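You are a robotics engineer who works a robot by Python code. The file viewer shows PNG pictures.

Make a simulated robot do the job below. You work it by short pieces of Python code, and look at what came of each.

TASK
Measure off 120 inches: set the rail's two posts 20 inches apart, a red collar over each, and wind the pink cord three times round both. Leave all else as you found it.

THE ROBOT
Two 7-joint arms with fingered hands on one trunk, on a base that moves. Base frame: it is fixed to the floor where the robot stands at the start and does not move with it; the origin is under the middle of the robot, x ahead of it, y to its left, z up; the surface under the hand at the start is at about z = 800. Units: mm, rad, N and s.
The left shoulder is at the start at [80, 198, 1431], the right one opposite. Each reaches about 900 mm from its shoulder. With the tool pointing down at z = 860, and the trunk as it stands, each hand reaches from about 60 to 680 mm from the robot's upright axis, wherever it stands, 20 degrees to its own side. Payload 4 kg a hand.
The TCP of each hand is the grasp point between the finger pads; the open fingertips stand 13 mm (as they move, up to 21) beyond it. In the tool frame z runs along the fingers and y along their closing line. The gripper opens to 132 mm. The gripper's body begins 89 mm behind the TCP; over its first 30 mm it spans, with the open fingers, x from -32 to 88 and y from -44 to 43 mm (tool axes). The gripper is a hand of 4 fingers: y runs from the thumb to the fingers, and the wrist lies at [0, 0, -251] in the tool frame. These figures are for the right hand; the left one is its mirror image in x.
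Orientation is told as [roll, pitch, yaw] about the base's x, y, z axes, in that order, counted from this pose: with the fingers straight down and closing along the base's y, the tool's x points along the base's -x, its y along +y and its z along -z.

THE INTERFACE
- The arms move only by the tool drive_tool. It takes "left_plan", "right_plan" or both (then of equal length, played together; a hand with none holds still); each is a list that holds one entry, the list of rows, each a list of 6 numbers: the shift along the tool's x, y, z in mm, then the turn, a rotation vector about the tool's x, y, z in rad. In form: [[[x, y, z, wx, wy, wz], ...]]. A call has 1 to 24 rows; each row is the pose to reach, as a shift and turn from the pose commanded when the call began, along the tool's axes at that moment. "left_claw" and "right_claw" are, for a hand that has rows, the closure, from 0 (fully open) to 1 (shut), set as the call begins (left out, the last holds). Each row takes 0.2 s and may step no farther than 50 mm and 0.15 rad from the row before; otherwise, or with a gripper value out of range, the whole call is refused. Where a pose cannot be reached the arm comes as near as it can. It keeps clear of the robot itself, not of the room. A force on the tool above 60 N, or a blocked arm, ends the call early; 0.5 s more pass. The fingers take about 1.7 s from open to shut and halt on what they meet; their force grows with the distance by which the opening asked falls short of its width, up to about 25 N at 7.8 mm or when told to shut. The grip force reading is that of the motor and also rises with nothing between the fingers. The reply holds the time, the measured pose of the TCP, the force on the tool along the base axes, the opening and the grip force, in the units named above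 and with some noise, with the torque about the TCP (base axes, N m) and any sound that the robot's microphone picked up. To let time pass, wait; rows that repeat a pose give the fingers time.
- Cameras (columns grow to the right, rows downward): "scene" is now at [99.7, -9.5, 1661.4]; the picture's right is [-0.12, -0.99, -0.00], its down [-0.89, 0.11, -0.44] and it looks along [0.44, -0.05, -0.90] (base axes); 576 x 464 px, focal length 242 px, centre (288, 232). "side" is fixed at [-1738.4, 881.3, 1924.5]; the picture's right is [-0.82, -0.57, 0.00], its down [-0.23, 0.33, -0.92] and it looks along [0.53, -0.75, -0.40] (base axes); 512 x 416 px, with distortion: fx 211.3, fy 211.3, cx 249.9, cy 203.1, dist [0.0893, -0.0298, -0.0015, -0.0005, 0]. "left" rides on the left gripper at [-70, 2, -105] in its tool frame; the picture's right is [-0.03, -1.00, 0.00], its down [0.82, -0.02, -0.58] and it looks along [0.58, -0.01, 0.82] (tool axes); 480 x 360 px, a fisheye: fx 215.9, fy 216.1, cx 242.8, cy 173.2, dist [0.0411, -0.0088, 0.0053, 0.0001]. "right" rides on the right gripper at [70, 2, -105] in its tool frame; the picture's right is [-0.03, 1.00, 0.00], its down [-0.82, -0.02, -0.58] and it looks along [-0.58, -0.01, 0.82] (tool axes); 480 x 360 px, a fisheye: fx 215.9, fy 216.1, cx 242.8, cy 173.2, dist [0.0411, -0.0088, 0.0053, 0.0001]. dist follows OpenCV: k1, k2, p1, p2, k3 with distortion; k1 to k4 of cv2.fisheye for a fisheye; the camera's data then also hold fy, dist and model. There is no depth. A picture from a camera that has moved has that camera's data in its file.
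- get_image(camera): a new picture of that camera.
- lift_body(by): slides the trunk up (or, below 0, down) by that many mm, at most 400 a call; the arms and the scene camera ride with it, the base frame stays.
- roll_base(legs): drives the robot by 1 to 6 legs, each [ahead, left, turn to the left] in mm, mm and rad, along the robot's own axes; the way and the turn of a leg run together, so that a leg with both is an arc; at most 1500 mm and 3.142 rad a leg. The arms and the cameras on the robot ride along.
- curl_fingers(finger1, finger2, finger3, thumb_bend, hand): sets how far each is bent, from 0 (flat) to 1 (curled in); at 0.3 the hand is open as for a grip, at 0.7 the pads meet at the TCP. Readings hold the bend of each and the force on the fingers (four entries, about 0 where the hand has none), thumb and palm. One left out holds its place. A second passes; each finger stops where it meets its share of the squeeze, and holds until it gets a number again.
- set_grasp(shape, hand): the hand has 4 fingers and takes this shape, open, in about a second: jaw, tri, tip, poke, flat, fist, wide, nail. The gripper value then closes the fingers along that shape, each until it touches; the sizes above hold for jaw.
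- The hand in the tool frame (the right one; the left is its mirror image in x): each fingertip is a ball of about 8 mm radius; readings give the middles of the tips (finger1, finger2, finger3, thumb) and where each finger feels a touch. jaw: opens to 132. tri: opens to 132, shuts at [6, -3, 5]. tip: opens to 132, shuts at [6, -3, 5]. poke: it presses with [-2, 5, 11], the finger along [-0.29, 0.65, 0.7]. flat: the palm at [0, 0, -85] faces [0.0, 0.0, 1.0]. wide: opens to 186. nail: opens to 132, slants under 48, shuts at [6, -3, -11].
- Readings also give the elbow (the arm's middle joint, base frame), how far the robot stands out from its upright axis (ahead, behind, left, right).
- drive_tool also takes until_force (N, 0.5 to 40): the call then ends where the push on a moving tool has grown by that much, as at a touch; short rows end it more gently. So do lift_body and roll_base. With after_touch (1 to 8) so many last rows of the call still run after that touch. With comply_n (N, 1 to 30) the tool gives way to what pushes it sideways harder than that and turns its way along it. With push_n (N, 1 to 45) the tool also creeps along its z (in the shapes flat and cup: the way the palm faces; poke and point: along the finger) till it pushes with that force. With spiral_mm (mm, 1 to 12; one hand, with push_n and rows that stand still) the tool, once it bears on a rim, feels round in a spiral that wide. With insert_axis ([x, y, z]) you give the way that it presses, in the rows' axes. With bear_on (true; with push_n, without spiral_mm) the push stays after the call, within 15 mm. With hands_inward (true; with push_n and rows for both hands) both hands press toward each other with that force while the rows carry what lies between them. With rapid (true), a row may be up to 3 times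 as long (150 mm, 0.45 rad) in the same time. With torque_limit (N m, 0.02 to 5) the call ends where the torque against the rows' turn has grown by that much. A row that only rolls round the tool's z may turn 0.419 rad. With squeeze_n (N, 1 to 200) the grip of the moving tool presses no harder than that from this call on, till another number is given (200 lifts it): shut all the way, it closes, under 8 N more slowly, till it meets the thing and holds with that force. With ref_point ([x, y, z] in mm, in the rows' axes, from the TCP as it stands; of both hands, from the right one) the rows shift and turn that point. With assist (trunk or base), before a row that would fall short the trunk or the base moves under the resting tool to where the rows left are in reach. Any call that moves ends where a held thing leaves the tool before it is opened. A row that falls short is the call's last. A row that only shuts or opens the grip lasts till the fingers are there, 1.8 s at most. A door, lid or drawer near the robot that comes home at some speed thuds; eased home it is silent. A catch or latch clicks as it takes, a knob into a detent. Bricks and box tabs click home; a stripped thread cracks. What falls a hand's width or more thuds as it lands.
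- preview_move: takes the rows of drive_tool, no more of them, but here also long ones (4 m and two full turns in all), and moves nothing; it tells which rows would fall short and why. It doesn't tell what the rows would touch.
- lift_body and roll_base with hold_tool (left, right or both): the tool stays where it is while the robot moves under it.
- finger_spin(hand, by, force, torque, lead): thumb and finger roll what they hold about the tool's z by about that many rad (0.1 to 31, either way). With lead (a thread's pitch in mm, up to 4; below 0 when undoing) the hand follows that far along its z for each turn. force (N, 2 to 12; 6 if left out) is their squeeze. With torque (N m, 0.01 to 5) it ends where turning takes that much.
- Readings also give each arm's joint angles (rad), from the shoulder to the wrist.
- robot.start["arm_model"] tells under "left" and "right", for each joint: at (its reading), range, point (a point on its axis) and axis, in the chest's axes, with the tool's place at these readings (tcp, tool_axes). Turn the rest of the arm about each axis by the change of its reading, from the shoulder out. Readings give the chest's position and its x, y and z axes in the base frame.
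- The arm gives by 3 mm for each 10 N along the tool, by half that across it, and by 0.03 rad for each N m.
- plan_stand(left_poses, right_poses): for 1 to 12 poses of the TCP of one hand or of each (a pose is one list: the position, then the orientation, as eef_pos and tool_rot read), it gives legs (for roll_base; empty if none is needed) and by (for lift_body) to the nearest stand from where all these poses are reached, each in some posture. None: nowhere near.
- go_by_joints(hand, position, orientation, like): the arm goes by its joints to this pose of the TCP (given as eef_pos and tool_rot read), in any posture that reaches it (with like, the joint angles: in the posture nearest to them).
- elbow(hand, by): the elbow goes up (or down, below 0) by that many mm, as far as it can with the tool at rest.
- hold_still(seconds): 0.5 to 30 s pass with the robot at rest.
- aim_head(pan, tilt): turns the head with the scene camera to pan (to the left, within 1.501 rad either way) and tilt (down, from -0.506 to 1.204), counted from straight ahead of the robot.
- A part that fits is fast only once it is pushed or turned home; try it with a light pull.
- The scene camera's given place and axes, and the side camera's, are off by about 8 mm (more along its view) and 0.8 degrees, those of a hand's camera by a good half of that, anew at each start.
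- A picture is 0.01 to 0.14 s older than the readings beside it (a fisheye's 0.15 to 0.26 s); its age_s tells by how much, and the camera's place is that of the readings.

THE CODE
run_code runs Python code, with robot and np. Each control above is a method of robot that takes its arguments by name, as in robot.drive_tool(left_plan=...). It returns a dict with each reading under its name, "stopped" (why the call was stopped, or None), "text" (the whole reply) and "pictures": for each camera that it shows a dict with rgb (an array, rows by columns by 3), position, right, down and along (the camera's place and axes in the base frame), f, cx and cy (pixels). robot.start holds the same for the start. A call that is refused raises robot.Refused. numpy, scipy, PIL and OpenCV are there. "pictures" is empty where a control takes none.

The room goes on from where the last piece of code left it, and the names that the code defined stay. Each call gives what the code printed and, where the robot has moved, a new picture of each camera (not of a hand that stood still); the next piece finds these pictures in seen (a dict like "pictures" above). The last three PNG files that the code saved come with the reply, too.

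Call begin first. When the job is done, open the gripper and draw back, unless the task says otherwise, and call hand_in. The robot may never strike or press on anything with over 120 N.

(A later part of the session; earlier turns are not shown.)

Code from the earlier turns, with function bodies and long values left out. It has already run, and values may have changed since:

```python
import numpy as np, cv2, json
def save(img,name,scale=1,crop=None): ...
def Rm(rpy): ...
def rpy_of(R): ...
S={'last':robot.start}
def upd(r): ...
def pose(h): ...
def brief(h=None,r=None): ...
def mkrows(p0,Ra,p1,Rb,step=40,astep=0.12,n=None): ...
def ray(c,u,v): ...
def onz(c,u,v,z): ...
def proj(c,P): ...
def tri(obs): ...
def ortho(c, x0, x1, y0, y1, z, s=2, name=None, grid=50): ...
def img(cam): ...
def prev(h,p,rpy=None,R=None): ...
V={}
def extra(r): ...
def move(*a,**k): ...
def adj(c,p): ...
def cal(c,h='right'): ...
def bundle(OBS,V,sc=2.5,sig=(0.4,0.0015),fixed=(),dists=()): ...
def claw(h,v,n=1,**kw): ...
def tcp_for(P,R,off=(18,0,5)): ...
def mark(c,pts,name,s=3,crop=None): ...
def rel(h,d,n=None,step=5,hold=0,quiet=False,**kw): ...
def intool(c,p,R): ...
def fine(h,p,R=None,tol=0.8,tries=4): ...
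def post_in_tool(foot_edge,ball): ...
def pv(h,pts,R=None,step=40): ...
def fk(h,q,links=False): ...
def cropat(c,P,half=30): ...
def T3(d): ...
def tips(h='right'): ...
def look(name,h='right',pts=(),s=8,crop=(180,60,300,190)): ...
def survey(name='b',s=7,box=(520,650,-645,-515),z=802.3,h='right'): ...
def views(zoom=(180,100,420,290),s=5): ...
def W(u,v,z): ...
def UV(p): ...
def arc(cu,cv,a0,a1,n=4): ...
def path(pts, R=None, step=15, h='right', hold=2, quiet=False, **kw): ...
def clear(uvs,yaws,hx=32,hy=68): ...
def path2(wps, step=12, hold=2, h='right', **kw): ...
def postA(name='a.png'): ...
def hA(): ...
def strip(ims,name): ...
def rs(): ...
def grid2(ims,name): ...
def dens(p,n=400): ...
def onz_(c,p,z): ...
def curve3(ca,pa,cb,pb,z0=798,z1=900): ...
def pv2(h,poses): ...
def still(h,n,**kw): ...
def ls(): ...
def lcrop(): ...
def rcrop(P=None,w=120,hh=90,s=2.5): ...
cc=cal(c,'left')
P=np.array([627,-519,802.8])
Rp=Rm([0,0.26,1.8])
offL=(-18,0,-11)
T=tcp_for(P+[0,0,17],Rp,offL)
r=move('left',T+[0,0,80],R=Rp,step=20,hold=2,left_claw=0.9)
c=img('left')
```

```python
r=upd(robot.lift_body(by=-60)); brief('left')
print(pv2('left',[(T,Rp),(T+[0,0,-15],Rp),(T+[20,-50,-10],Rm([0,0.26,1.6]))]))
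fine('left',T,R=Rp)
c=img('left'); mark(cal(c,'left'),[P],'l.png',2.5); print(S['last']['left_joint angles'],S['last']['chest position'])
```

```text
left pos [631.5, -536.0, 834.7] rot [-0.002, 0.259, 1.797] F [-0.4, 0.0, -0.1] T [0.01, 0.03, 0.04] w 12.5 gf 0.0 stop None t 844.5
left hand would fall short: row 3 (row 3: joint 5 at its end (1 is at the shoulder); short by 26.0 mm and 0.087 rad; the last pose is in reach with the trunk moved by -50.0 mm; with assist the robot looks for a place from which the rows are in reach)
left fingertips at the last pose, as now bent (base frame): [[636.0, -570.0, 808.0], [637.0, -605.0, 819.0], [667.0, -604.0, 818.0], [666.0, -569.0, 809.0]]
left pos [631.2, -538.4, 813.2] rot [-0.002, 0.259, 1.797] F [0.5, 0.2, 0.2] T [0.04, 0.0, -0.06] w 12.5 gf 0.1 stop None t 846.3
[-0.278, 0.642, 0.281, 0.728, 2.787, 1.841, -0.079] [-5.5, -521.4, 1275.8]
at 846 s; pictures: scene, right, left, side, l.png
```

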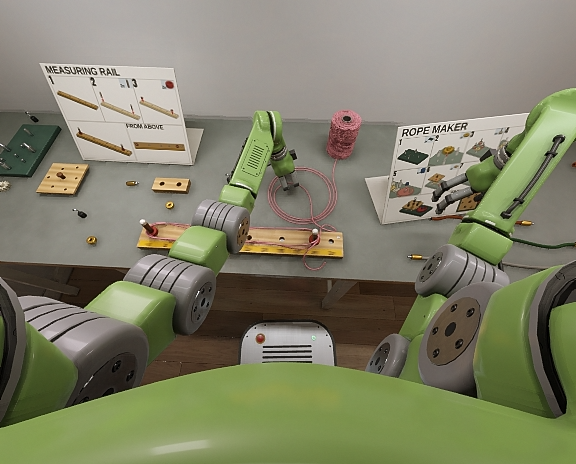

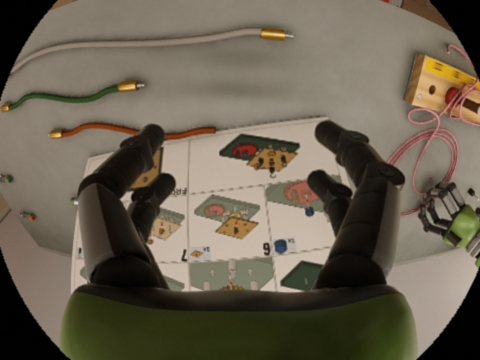

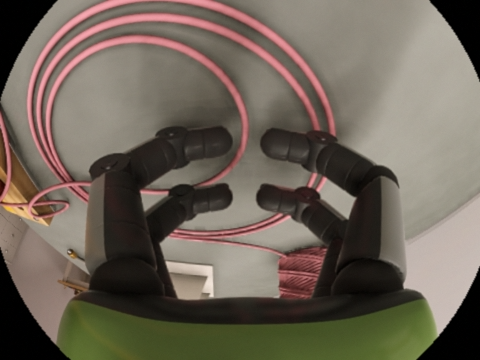

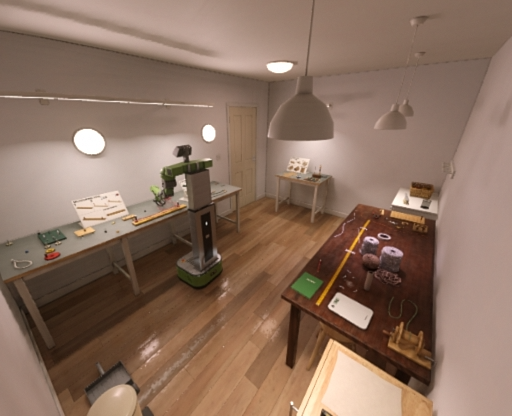

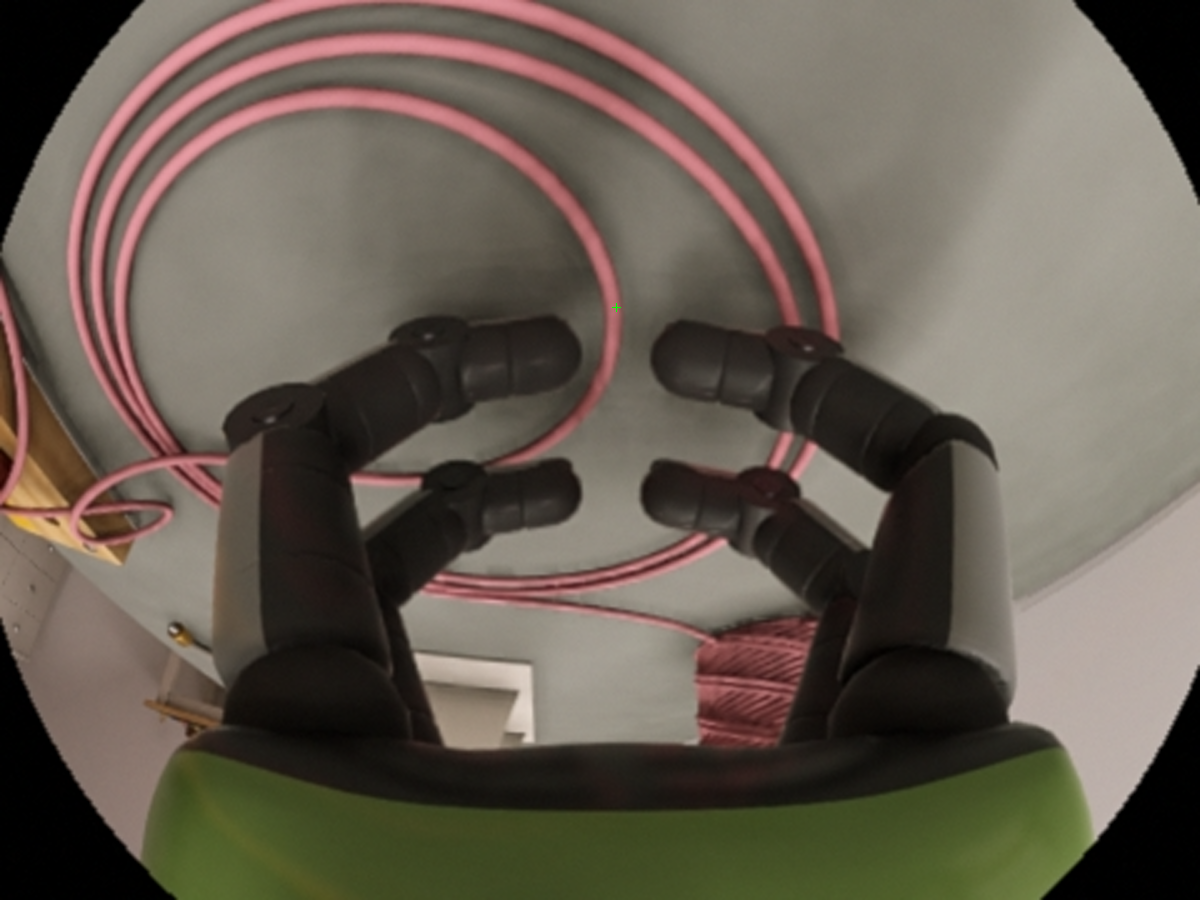

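```python
r=upd(robot.lift_body(by=-55,hold_tool='both')); brief()
fine('left',T+[-0.5,0,0],R=Rp)
h='left'
rel(h,[0,0,-14],step=1,until_force=2.5); still(h,5,push_n=6); still(h,9,push_n=5,squeeze_n=5,left_claw=1.0)
rel(h,[0,0,6],step=1.5,hold=1)
a=ls()
p,R=pose(h); print(pv2('left',[(p+[8,-62,0],Rm([0,0.26,1.55]))]))
if S['last']['left_grip_width']>1.0:
    move(h,p+[8,-62,0],R=Rm([0,0.26,1.55]),step=5,hold=3)
grid2([a,ls()],'l.png')
save(img('scene'),'b.png',5,(190,130,410,290))
```

```text
left pos [631.1, -538.4, 813.2] rot [-0.002, 0.259, 1.797] F [0.2, 0.0, 0.1] T [0.01, -0.04, -0.01] w 12.5 gf 0.0 stop None t 846.8
right pos [418.8, -961.4, 990.7] rot [-0.002, -0.003, -0.007] F [0.7, 0.2, 0.4] T [-0.02, -0.01, -0.02] w 88.7 gf 0.0 stop None t 846.8
left pos [631.1, -538.4, 813.2] rot [-0.002, 0.259, 1.797] F [-0.4, 0.2, -0.8] T [-0.01, 0.0, 0.01] w 12.5 gf 0.0 stop None t 847.3
left pos [631.1, -537.9, 803.1] rot [0.0, 0.259, 1.797] F [0.7, 0.3, 0.5] T [0.01, 0.01, -0.03] w 12.8 gf 0.1 stop stopped in row 14 (left hand): the force on the tool changed by as much as was asked; the commanded pose now lies on the row's line, as far along as the tool got t 850.6
   ff [0.4, 0.1, 0.0, 0.0, 0.2, 0.0] [[-22.9, 8.4, -2.6], None, None, None] None
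   !! stopped in row 14 (left hand): the force on the tool changed by as much as was asked; the commanded pose now lies on the row's line, as far along as the tool got
left pos [631.0, -538.9, 801.9] rot [-0.006, 0.259, 1.796] F [-1.1, 0.8, 5.0] T [0.14, 0.06, 0.02] w 13.7 gf 0.1 stop None t 851.9
   ff [2.9, 0.0, 0.0, 0.0, 2.9, 0.1] [-0.82, 0.18, 4.73]
left pos [631.2, -538.9, 802.4] rot [-0.006, 0.259, 1.796] F [0.0, -0.5, 5.2] T [0.09, 0.06, 0.01] w 0.0 gf 4.9 stop None t 853.9
   ff [1.0, 0.0, 0.0, 0.1, 3.6, 0.0] [-0.24, 0.21, 5.68]
left pos [630.6, -537.4, 805.6] rot [-0.003, 0.262, 1.8] F [0.9, 1.1, -0.1] T [0.0, 0.02, -0.03] w 0.0 gf 3.0 stop None t 855.3
   ff [0.0, 0.0, 0.0, 0.0, 0.0, 0.0] None None
left hand would fall short: row 1 (row 1: joint 5 at its end (1 is at the shoulder); short by 19.0 mm and 0.07 rad; another posture of the arm reaches the last pose; with assist the robot looks for a place from which the rows are in reach)
left fingertips at the last pose, as now bent (base frame): [[633.0, -581.0, 811.0], [633.0, -616.0, 819.0], [644.0, -616.0, 819.0], [646.0, -581.0, 811.0]]
at 855 s; pictures: scene, left, side, l.png, b.png
```

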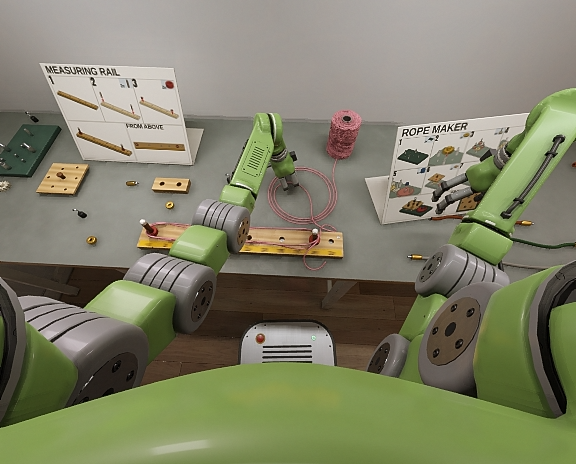

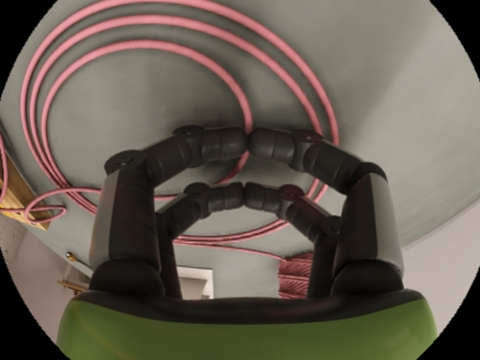

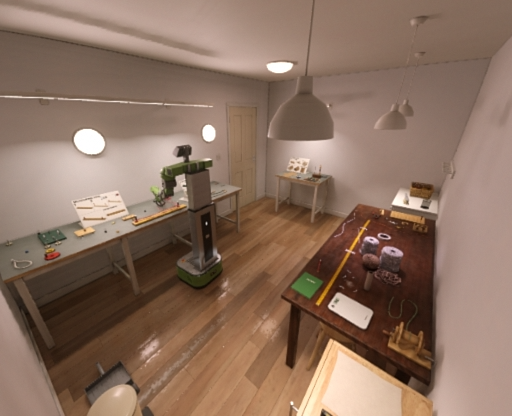

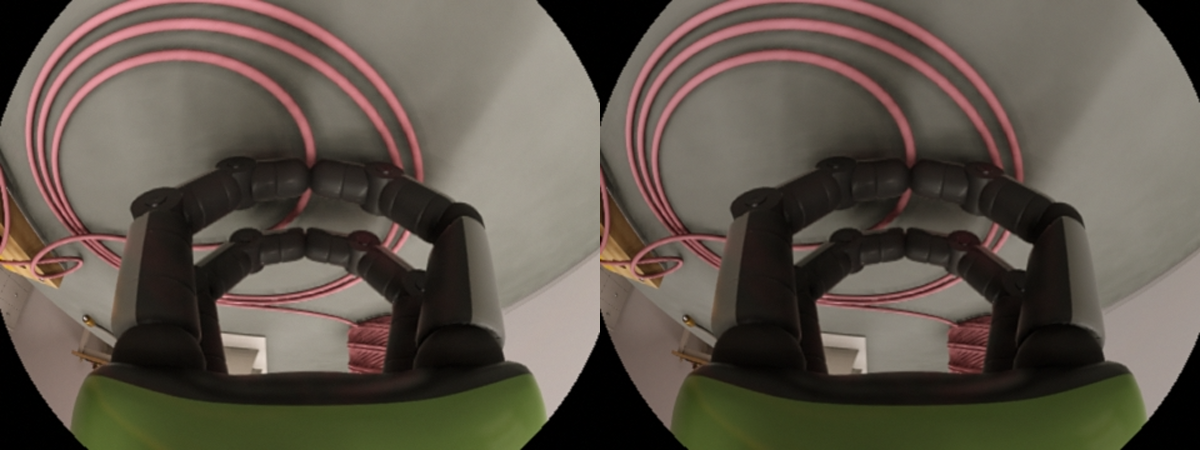

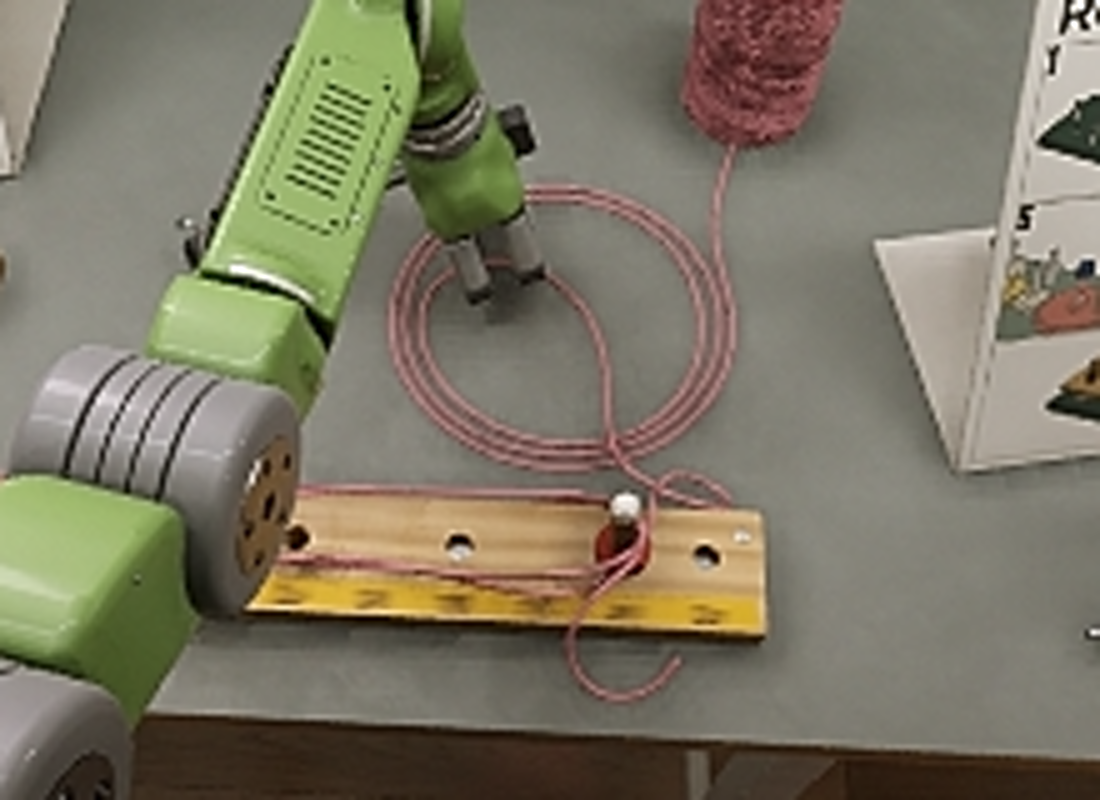

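```python
a=ls(); rel('left',[0,0,12],step=1.5,hold=2); b=ls(); grid2([a,b],'l.png')
print(S['last']['left_fingertips'],S['last']['left_joint angles'],S['last']['chest position'])
```

```text
left pos [631.0, -539.3, 818.4] rot [-0.003, 0.262, 1.8] F [-0.1, -0.8, -0.2] T [0.04, -0.01, 0.01] w 0.0 gf 2.9 stop None t 857.3
   ff [0.0, 0.0, 0.0, 0.1, 0.0, 0.0] None [0.07, 0.08, 0.19]
[[-17.2, 5.6, -9.6], [18.1, 5.7, -8.7], [18.3, -5.1, -8.5], [-18.2, -7.9, -9.7]] [-0.278, 0.639, 0.291, 0.733, 2.779, 1.859, -0.084] [-5.6, -520.4, 1276.5]
at 857 s; pictures: scene, left, side, l.png
```

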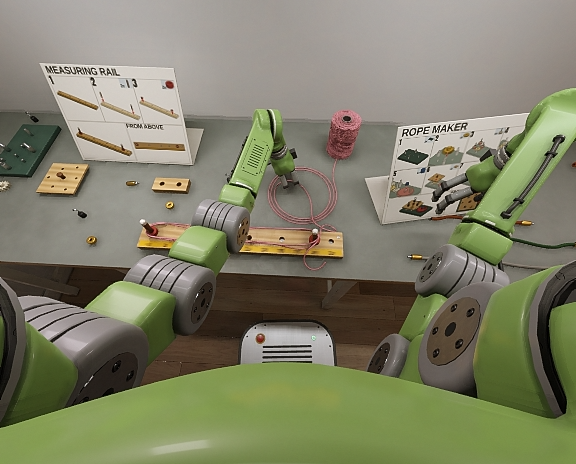

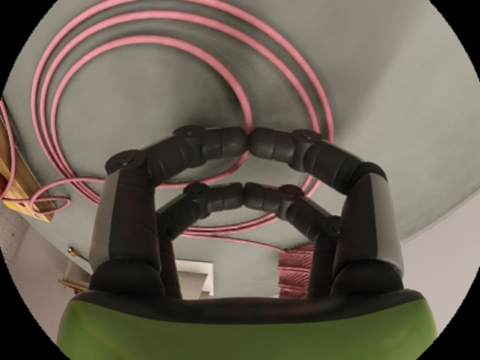

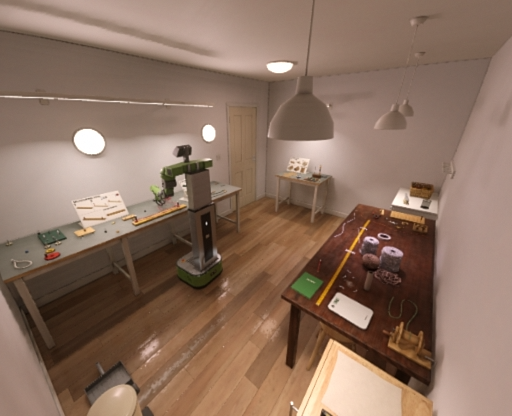

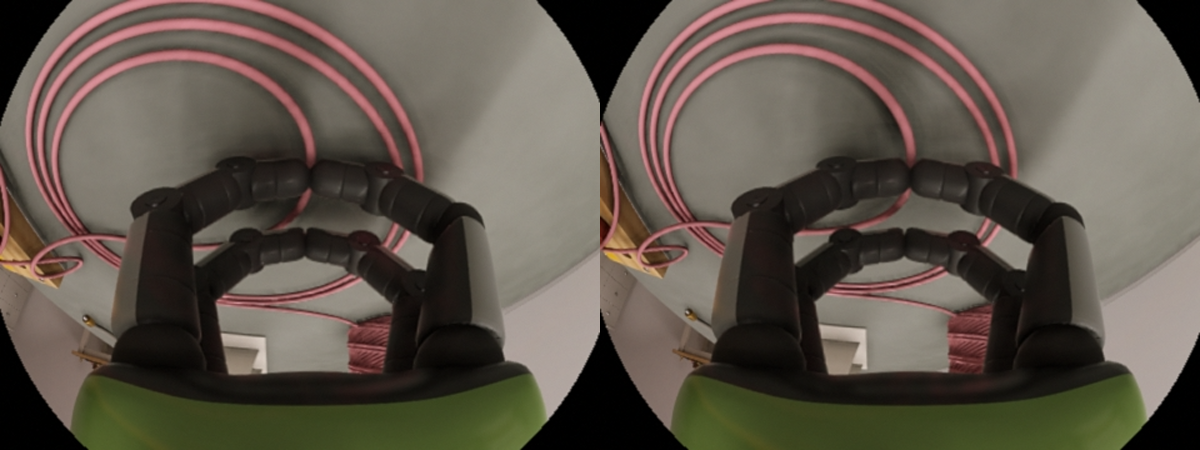

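```python
r=upd(robot.lift_body(by=-45,hold_tool='left')); print(r['text'][:300], r['stopped']); brief(); print(S['last']['left_joint angles'],S['last']['chest position'])
p,R=pose('left'); print(pv2('left',[(p+[8,-62,-6],Rm([0,0.2,1.6]))]))
```

```text
time: 858.7
left_eef_pos: [631.3, -539.1, 818.9]
left_tool_rot: [-0.003, 0.262, 1.8]
left_force: [1.0, -1.0, -0.7]
left_ft_torque: [-0.02, 0.02, 0.04]
left_grip_width: 0.0
left_grasp_force: 2.9
left_shape: nail
left_bend: [0.75, 0.75, 0.75, 0.85]
left_finger forces: [0.0, 0.0, 0.0, 0.0, 0.0, 0.1]
le None
left pos [631.3, -539.1, 818.9] rot [-0.003, 0.262, 1.8] F [1.0, -1.0, -0.7] T [-0.02, 0.02, 0.04] w 0.0 gf 2.9 stop None t 858.7
right pos [417.3, -962.0, 945.1] rot [-0.002, -0.003, -0.007] F [-0.1, 0.0, 0.3] T [0.0, -0.01, 0.0] w 88.7 gf 0.0 stop None t 858.7
[-0.278, 0.63, 0.342, 0.812, 2.693, 2.026, -0.143] [-5.6, -521.4, 1233.1]
every row is in reach
left fingertips at the last pose, as now bent (base frame): [[633.0, -581.0, 818.0], [634.0, -617.0, 825.0], [645.0, -616.0, 824.0], [647.0, -581.0, 818.0]]
at 859 s; pictures: scene, right, side
```

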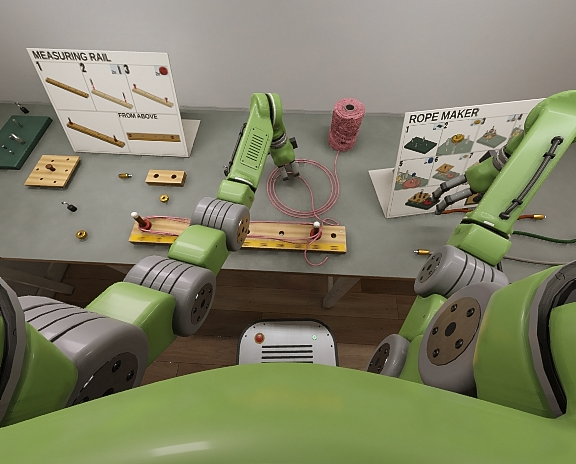

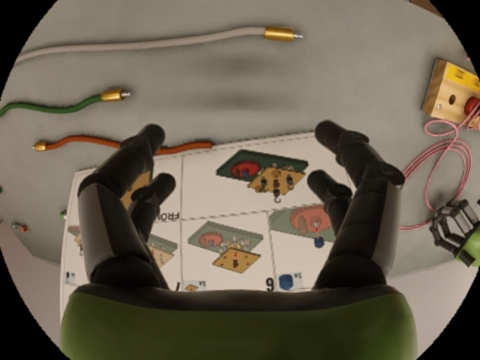

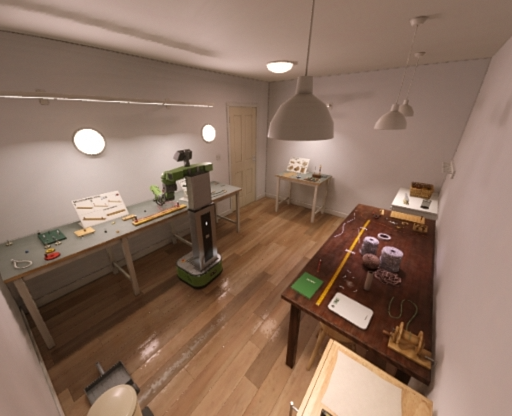

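```python
still('left',3,squeeze_n=10)
move('left',p+[8,-62,-6],R=Rm([0,0.2,1.6]),step=4,hold=3)
c=img('left'); save(c,'l.png',2); ortho(cal(c,'left'),440,720,-720,-440,803,s=3,name='o.png',grid=50)
save(img('scene'),'b.png',5,(190,130,410,290))
```

```text
left pos [631.3, -539.1, 818.5] rot [-0.003, 0.262, 1.8] F [0.2, -0.3, 0.6] T [0.0, -0.02, -0.03] w 0.0 gf 4.2 stop None t 859.4
   ff [0.0, 0.0, 0.0, 0.0, 0.1, 0.0] [0.0, 0.05, 0.22]
left pos [638.8, -600.3, 812.2] rot [0.003, 0.203, 1.597] F [0.1, 0.9, -0.5] T [0.03, 0.01, -0.03] w 0.0 gf 4.8 stop None t 863.3
at 863 s; pictures: scene, left, side, l.png, o.png, b.png
```

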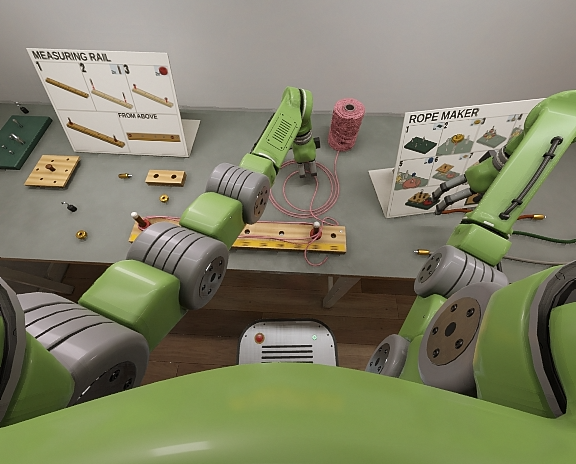

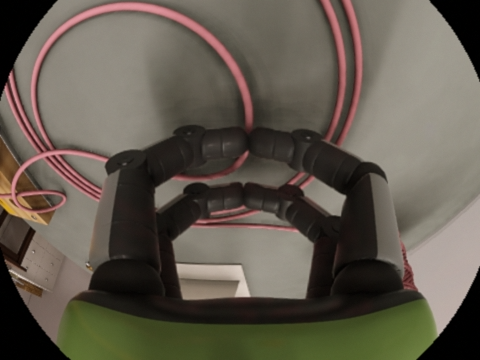

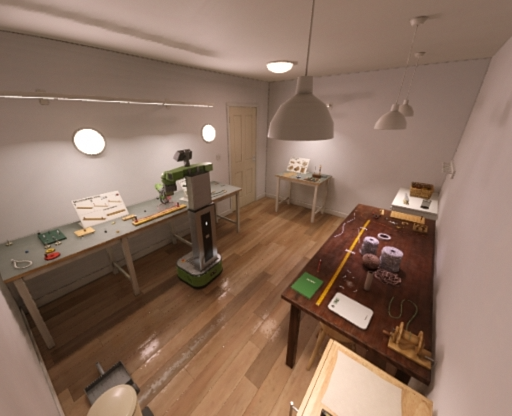

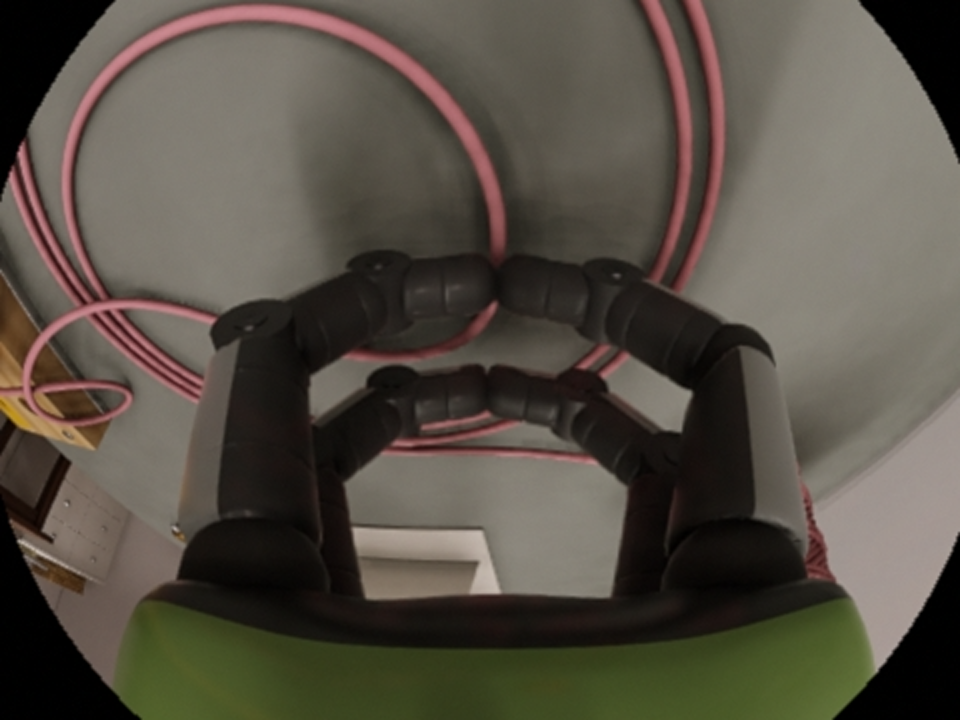

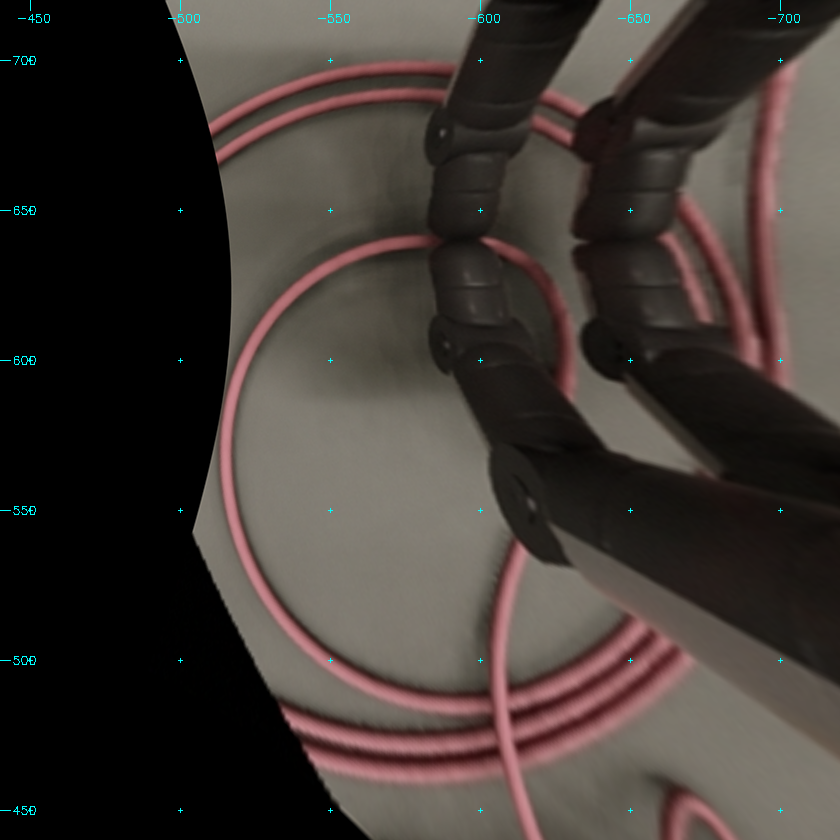

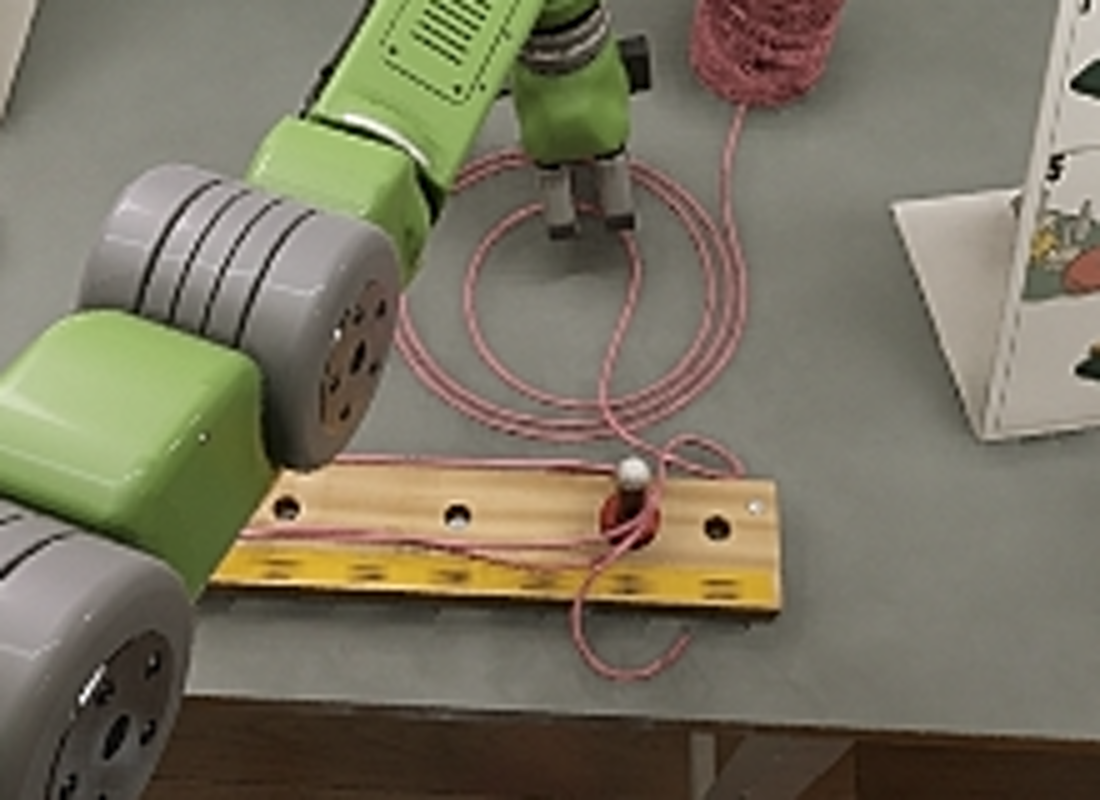

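```python
p,R=pose('left')
move('left',p+[0,0,-7],R=Rm([0,0.26,1.6]),step=2,hold=1)
claw('left',0.9,5)
rel('left',[0,0,50],step=8,hold=1)
P=np.array([521,-531,802.8]); Rp=Rm([0,0.26,0.7]); T=tcp_for(P+[0,0,17],Rp,offL)
print(pv2('left',[(T+[0,0,60],Rp),(T,Rp),(T+[0,0,-15],Rp)]))
move('left',T+[0,0,60],R=Rp,step=12,hold=3)
c=img('left'); V['lp']=c; mark(cal(c,'left'),[P],'l.png',2.5); ortho(cal(c,'left'),420,700,-720,-440,803,s=3,name='o.png',grid=50)
print(S['last']['left_joint angles'],S['last']['chest position'])
```

```text
left pos [639.4, -598.9, 805.1] rot [0.003, 0.254, 1.599] F [0.3, 0.2, 0.8] T [-0.03, -0.02, -0.01] w 0.0 gf 4.9 stop None t 864.6
left pos [639.6, -599.8, 856.2] rot [0.001, 0.254, 1.599] F [-0.6, 0.0, 0.3] T [-0.01, -0.02, 0.01] w 12.3 gf 0.1 stop None t 868.2
   ff [0.0, 0.0, 0.1, 0.1, 0.0, 0.0] None None
every row is in reach
left fingertips at the last pose, as now bent (base frame): [[510.0, -521.0, 803.0], [485.0, -544.0, 813.0], [503.0, -566.0, 813.0], [530.0, -544.0, 803.0]]
left pos [503.3, -546.0, 872.1] rot [-0.01, 0.263, 0.706] F [0.0, 0.5, 0.7] T [-0.01, -0.05, 0.02] w 12.3 gf 0.0 stop None t 871.5
[-0.363, 0.232, 1.031, 0.63, 2.285, 2.658, -1.525] [-5.8, -521.4, 1233.1]
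at 872 s; pictures: scene, left, side, l.png, o.png
```

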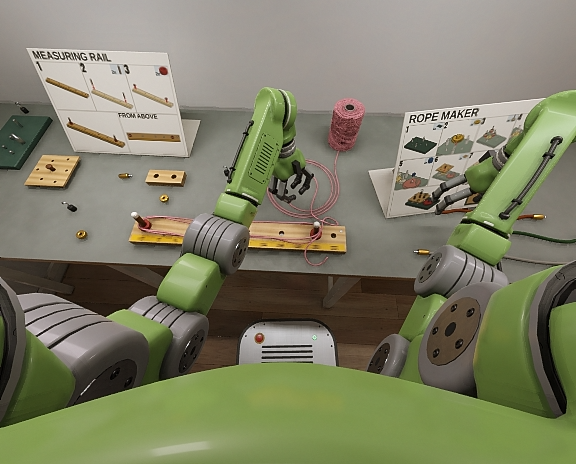

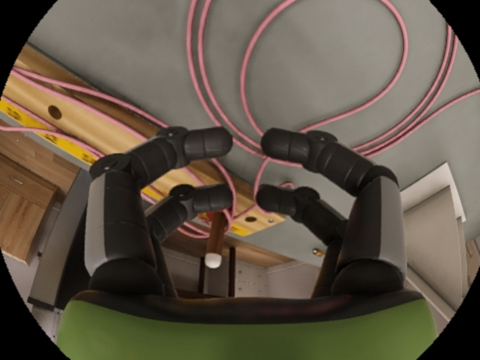

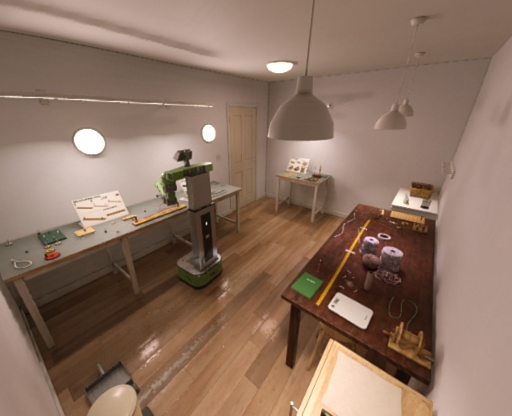

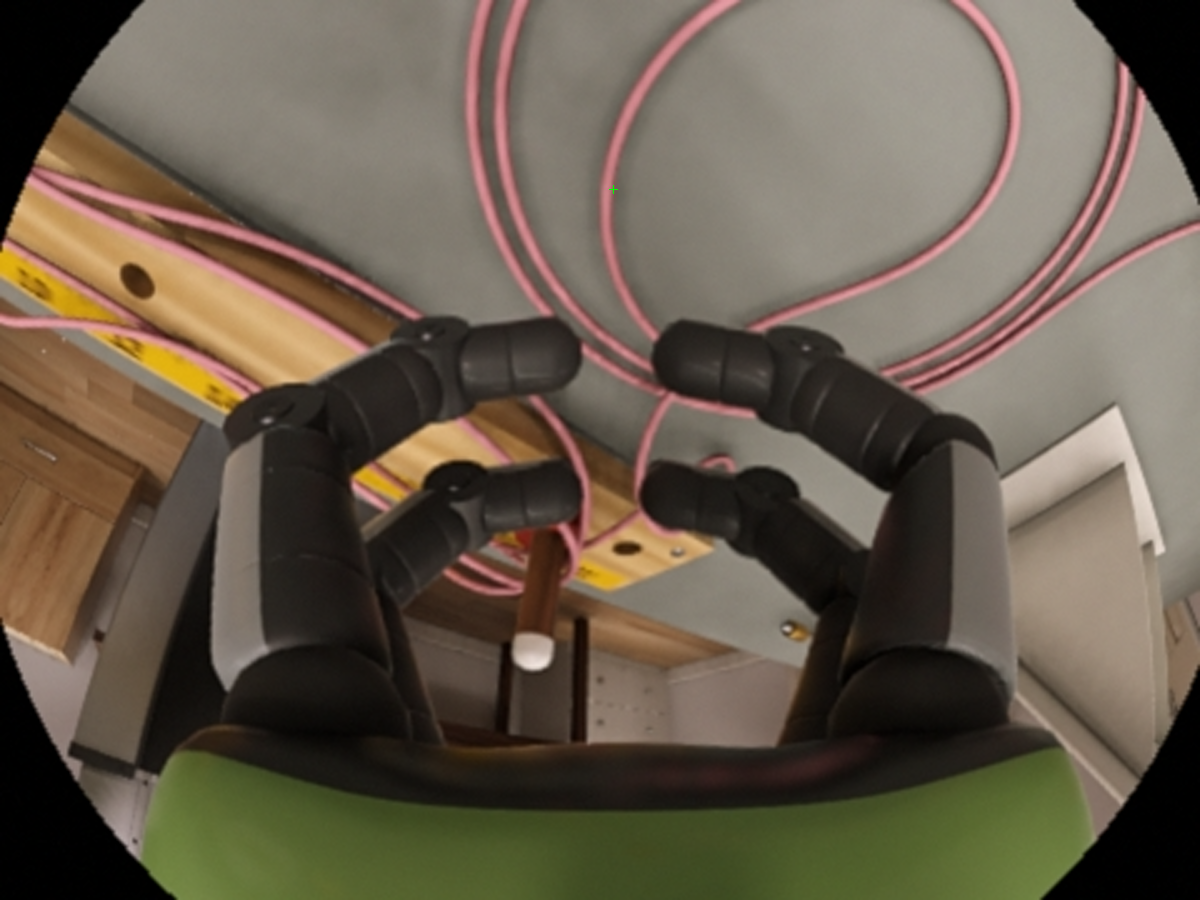

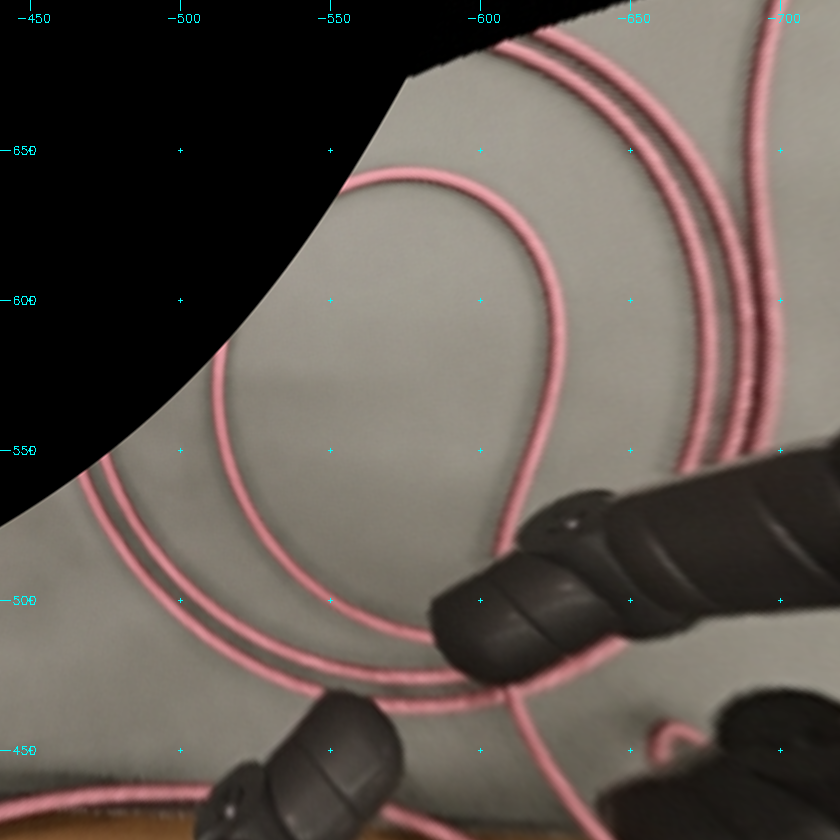

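```python
P=np.array([525,-526.3,802.8]); Rp=Rm([0,0.26,0.66]); T=tcp_for(P+[0,0,17],Rp,offL)
move('left',T,R=Rp,step=8,hold=1); fine('left',T,R=Rp)
c=img('left'); mark(cal(c,'left'),[P,P+[0,0,8]],'l.png',2.5)
```

```text
left pos [510.7, -538.3, 814.3] rot [0.006, 0.253, 0.658] F [-0.3, -0.8, -0.1] T [-0.01, 0.0, 0.0] w 12.3 gf 0.0 stop None t 873.6
left pos [510.9, -538.4, 813.7] rot [0.006, 0.253, 0.658] F [-0.3, 0.1, 0.7] T [0.04, 0.01, 0.02] w 12.3 gf 0.0 stop None t 877.9
at 878 s; pictures: scene, left, side, l.png
```

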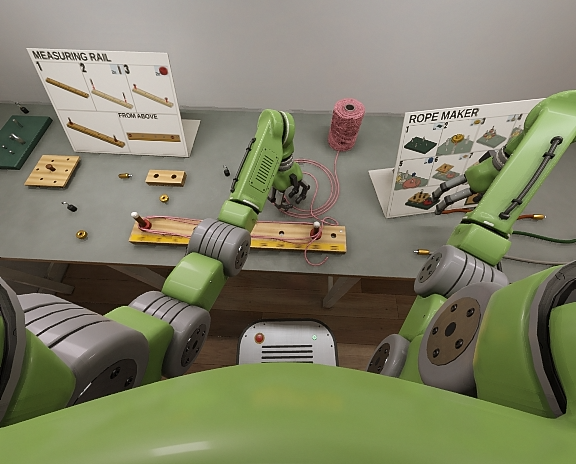

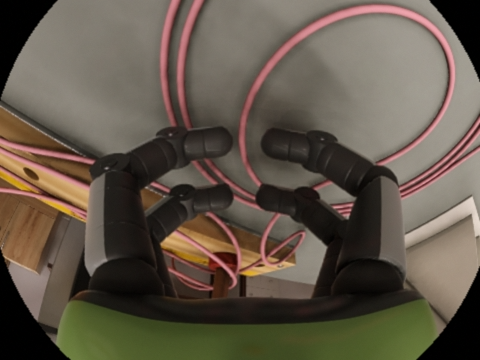

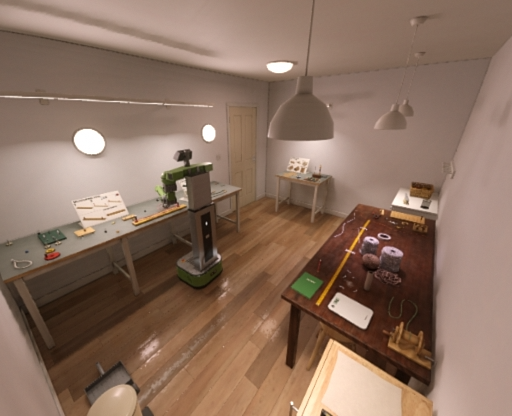

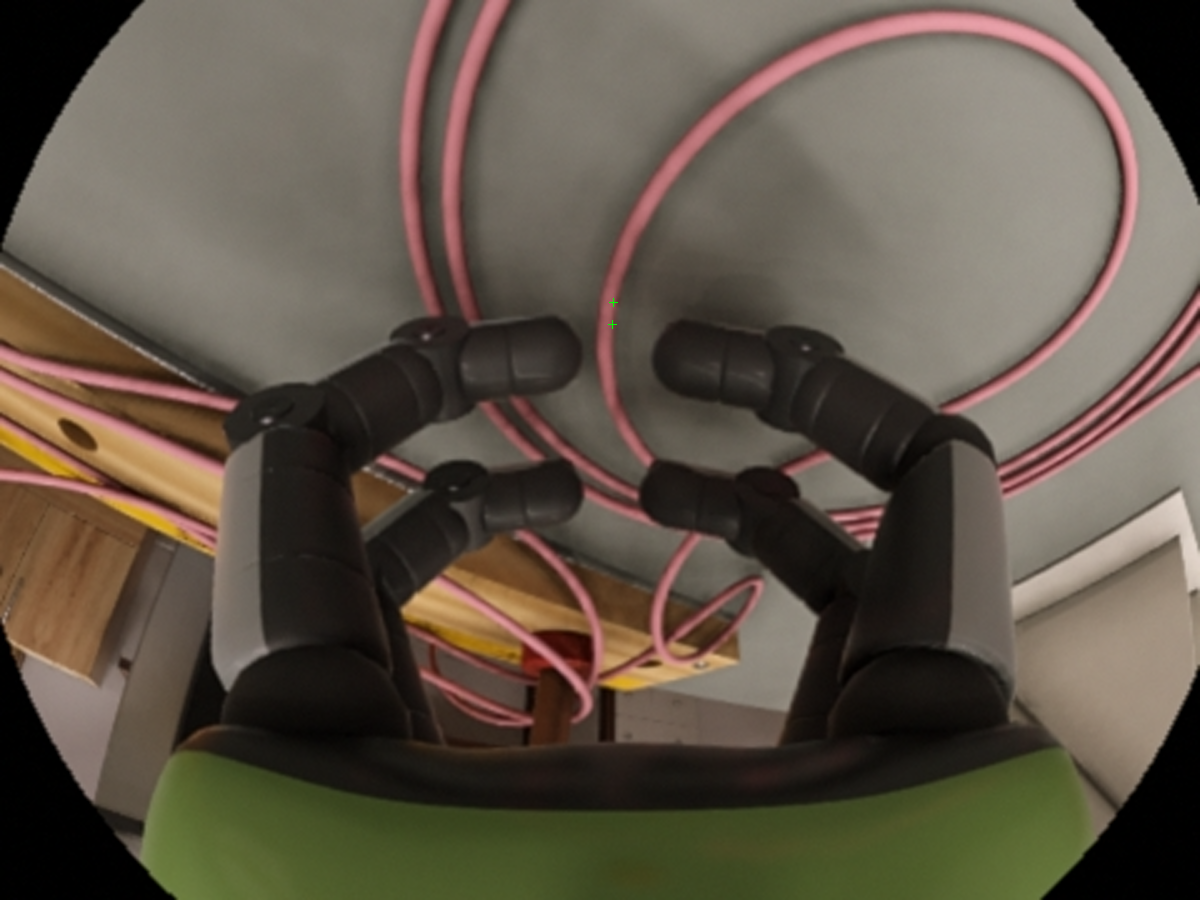

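```python
h='left'; p,R=pose(h); fine(h,T+R[:,1]*1.3,R=Rp)
rel(h,[0,0,-14],step=1,until_force=2.5); still(h,5,push_n=6); still(h,9,push_n=5,squeeze_n=5,left_claw=1.0)
rel(h,[0,0,10],step=1.5,hold=1); a=ls()
still(h,4,squeeze_n=12); rel(h,[0,0,15],step=2,hold=1); still(h,4,squeeze_n=20)
grid2([a,ls()],'l.png'); print(S['last']['left_fingertips'])
save(img('scene'),'b.png',5,(190,130,410,290))
```

```text
left pos [508.1, -538.0, 813.8] rot [0.006, 0.253, 0.658] F [0.5, 0.8, -0.1] T [0.01, -0.04, 0.01] w 12.3 gf 0.0 stop None t 879.4
left pos [506.6, -538.2, 803.5] rot [0.006, 0.253, 0.658] F [0.3, -0.4, 0.7] T [-0.02, 0.01, 0.03] w 12.3 gf 0.1 stop stopped in row 14 (left hand): the force on the tool changed by as much as was asked; the commanded pose now lies on the row's line, as far along as the tool got t 883.0
   ff [0.1, 0.1, 0.0, 0.0, 0.2, 0.0] None None
   !! stopped in row 14 (left hand): the force on the tool changed by as much as was asked; the commanded pose now lies on the row's line, as far along as the tool got
left pos [507.7, -538.3, 802.3] rot [-0.002, 0.246, 0.658] F [-0.7, 1.6, 7.9] T [0.12, -0.13, 0.0] w 13.2 gf 0.0 stop None t 884.5
   ff [3.8, 0.1, 0.1, 0.0, 3.4, 0.0] [-0.04, 0.76, 5.1]
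left pos [505.8, -539.3, 803.5] rot [0.0, 0.252, 0.661] F [-1.9, 0.9, 4.6] T [0.08, -0.11, 0.05] w 0.2 gf 4.9 stop None t 886.5
   ff [1.9, 0.0, 0.0, 0.0, 3.5, 0.0] [-0.54, 0.33, 6.22]
left pos [506.9, -540.3, 811.4] rot [0.0, 0.256, 0.658] F [0.6, 0.6, 0.2] T [-0.01, -0.01, 0.01] w 0.2 gf 3.0 stop None t 888.1
   ff [0.0, 0.0, 0.0, 0.1, 0.0, 0.0] None None
left pos [506.9, -540.2, 811.2] rot [0.002, 0.256, 0.658] F [0.3, 0.3, -0.5] T [-0.04, 0.0, -0.04] w 0.2 gf 5.1 stop None t 889.0
   ff [0.0, 0.0, 0.0, 0.1, 0.1, 0.0] [-0.21, -0.01, -0.11]
left pos [506.6, -538.7, 825.6] rot [0.002, 0.256, 0.658] F [-0.3, -0.8, 0.9] T [-0.05, 0.0, -0.02] w 0.2 gf 5.7 stop None t 890.9
   ff [0.1, 0.1, 0.0, 0.1, 0.0, 0.0] None None
left pos [506.7, -538.7, 825.4] rot [0.002, 0.256, 0.658] F [-0.5, -0.4, 0.8] T [0.0, 0.03, 0.01] w 0.2 gf 8.5 stop None t 891.8
   ff [0.1, 0.0, 0.0, 0.0, 0.0, 0.1] [0.26, 0.02, 0.01]
[[-18.0, 5.8, -9.8], [17.7, 5.0, -9.1], [18.1, -4.7, -9.6], [-18.8, -8.0, -10.0]]
at 892 s; pictures: scene, left, side, l.png, b.png
```

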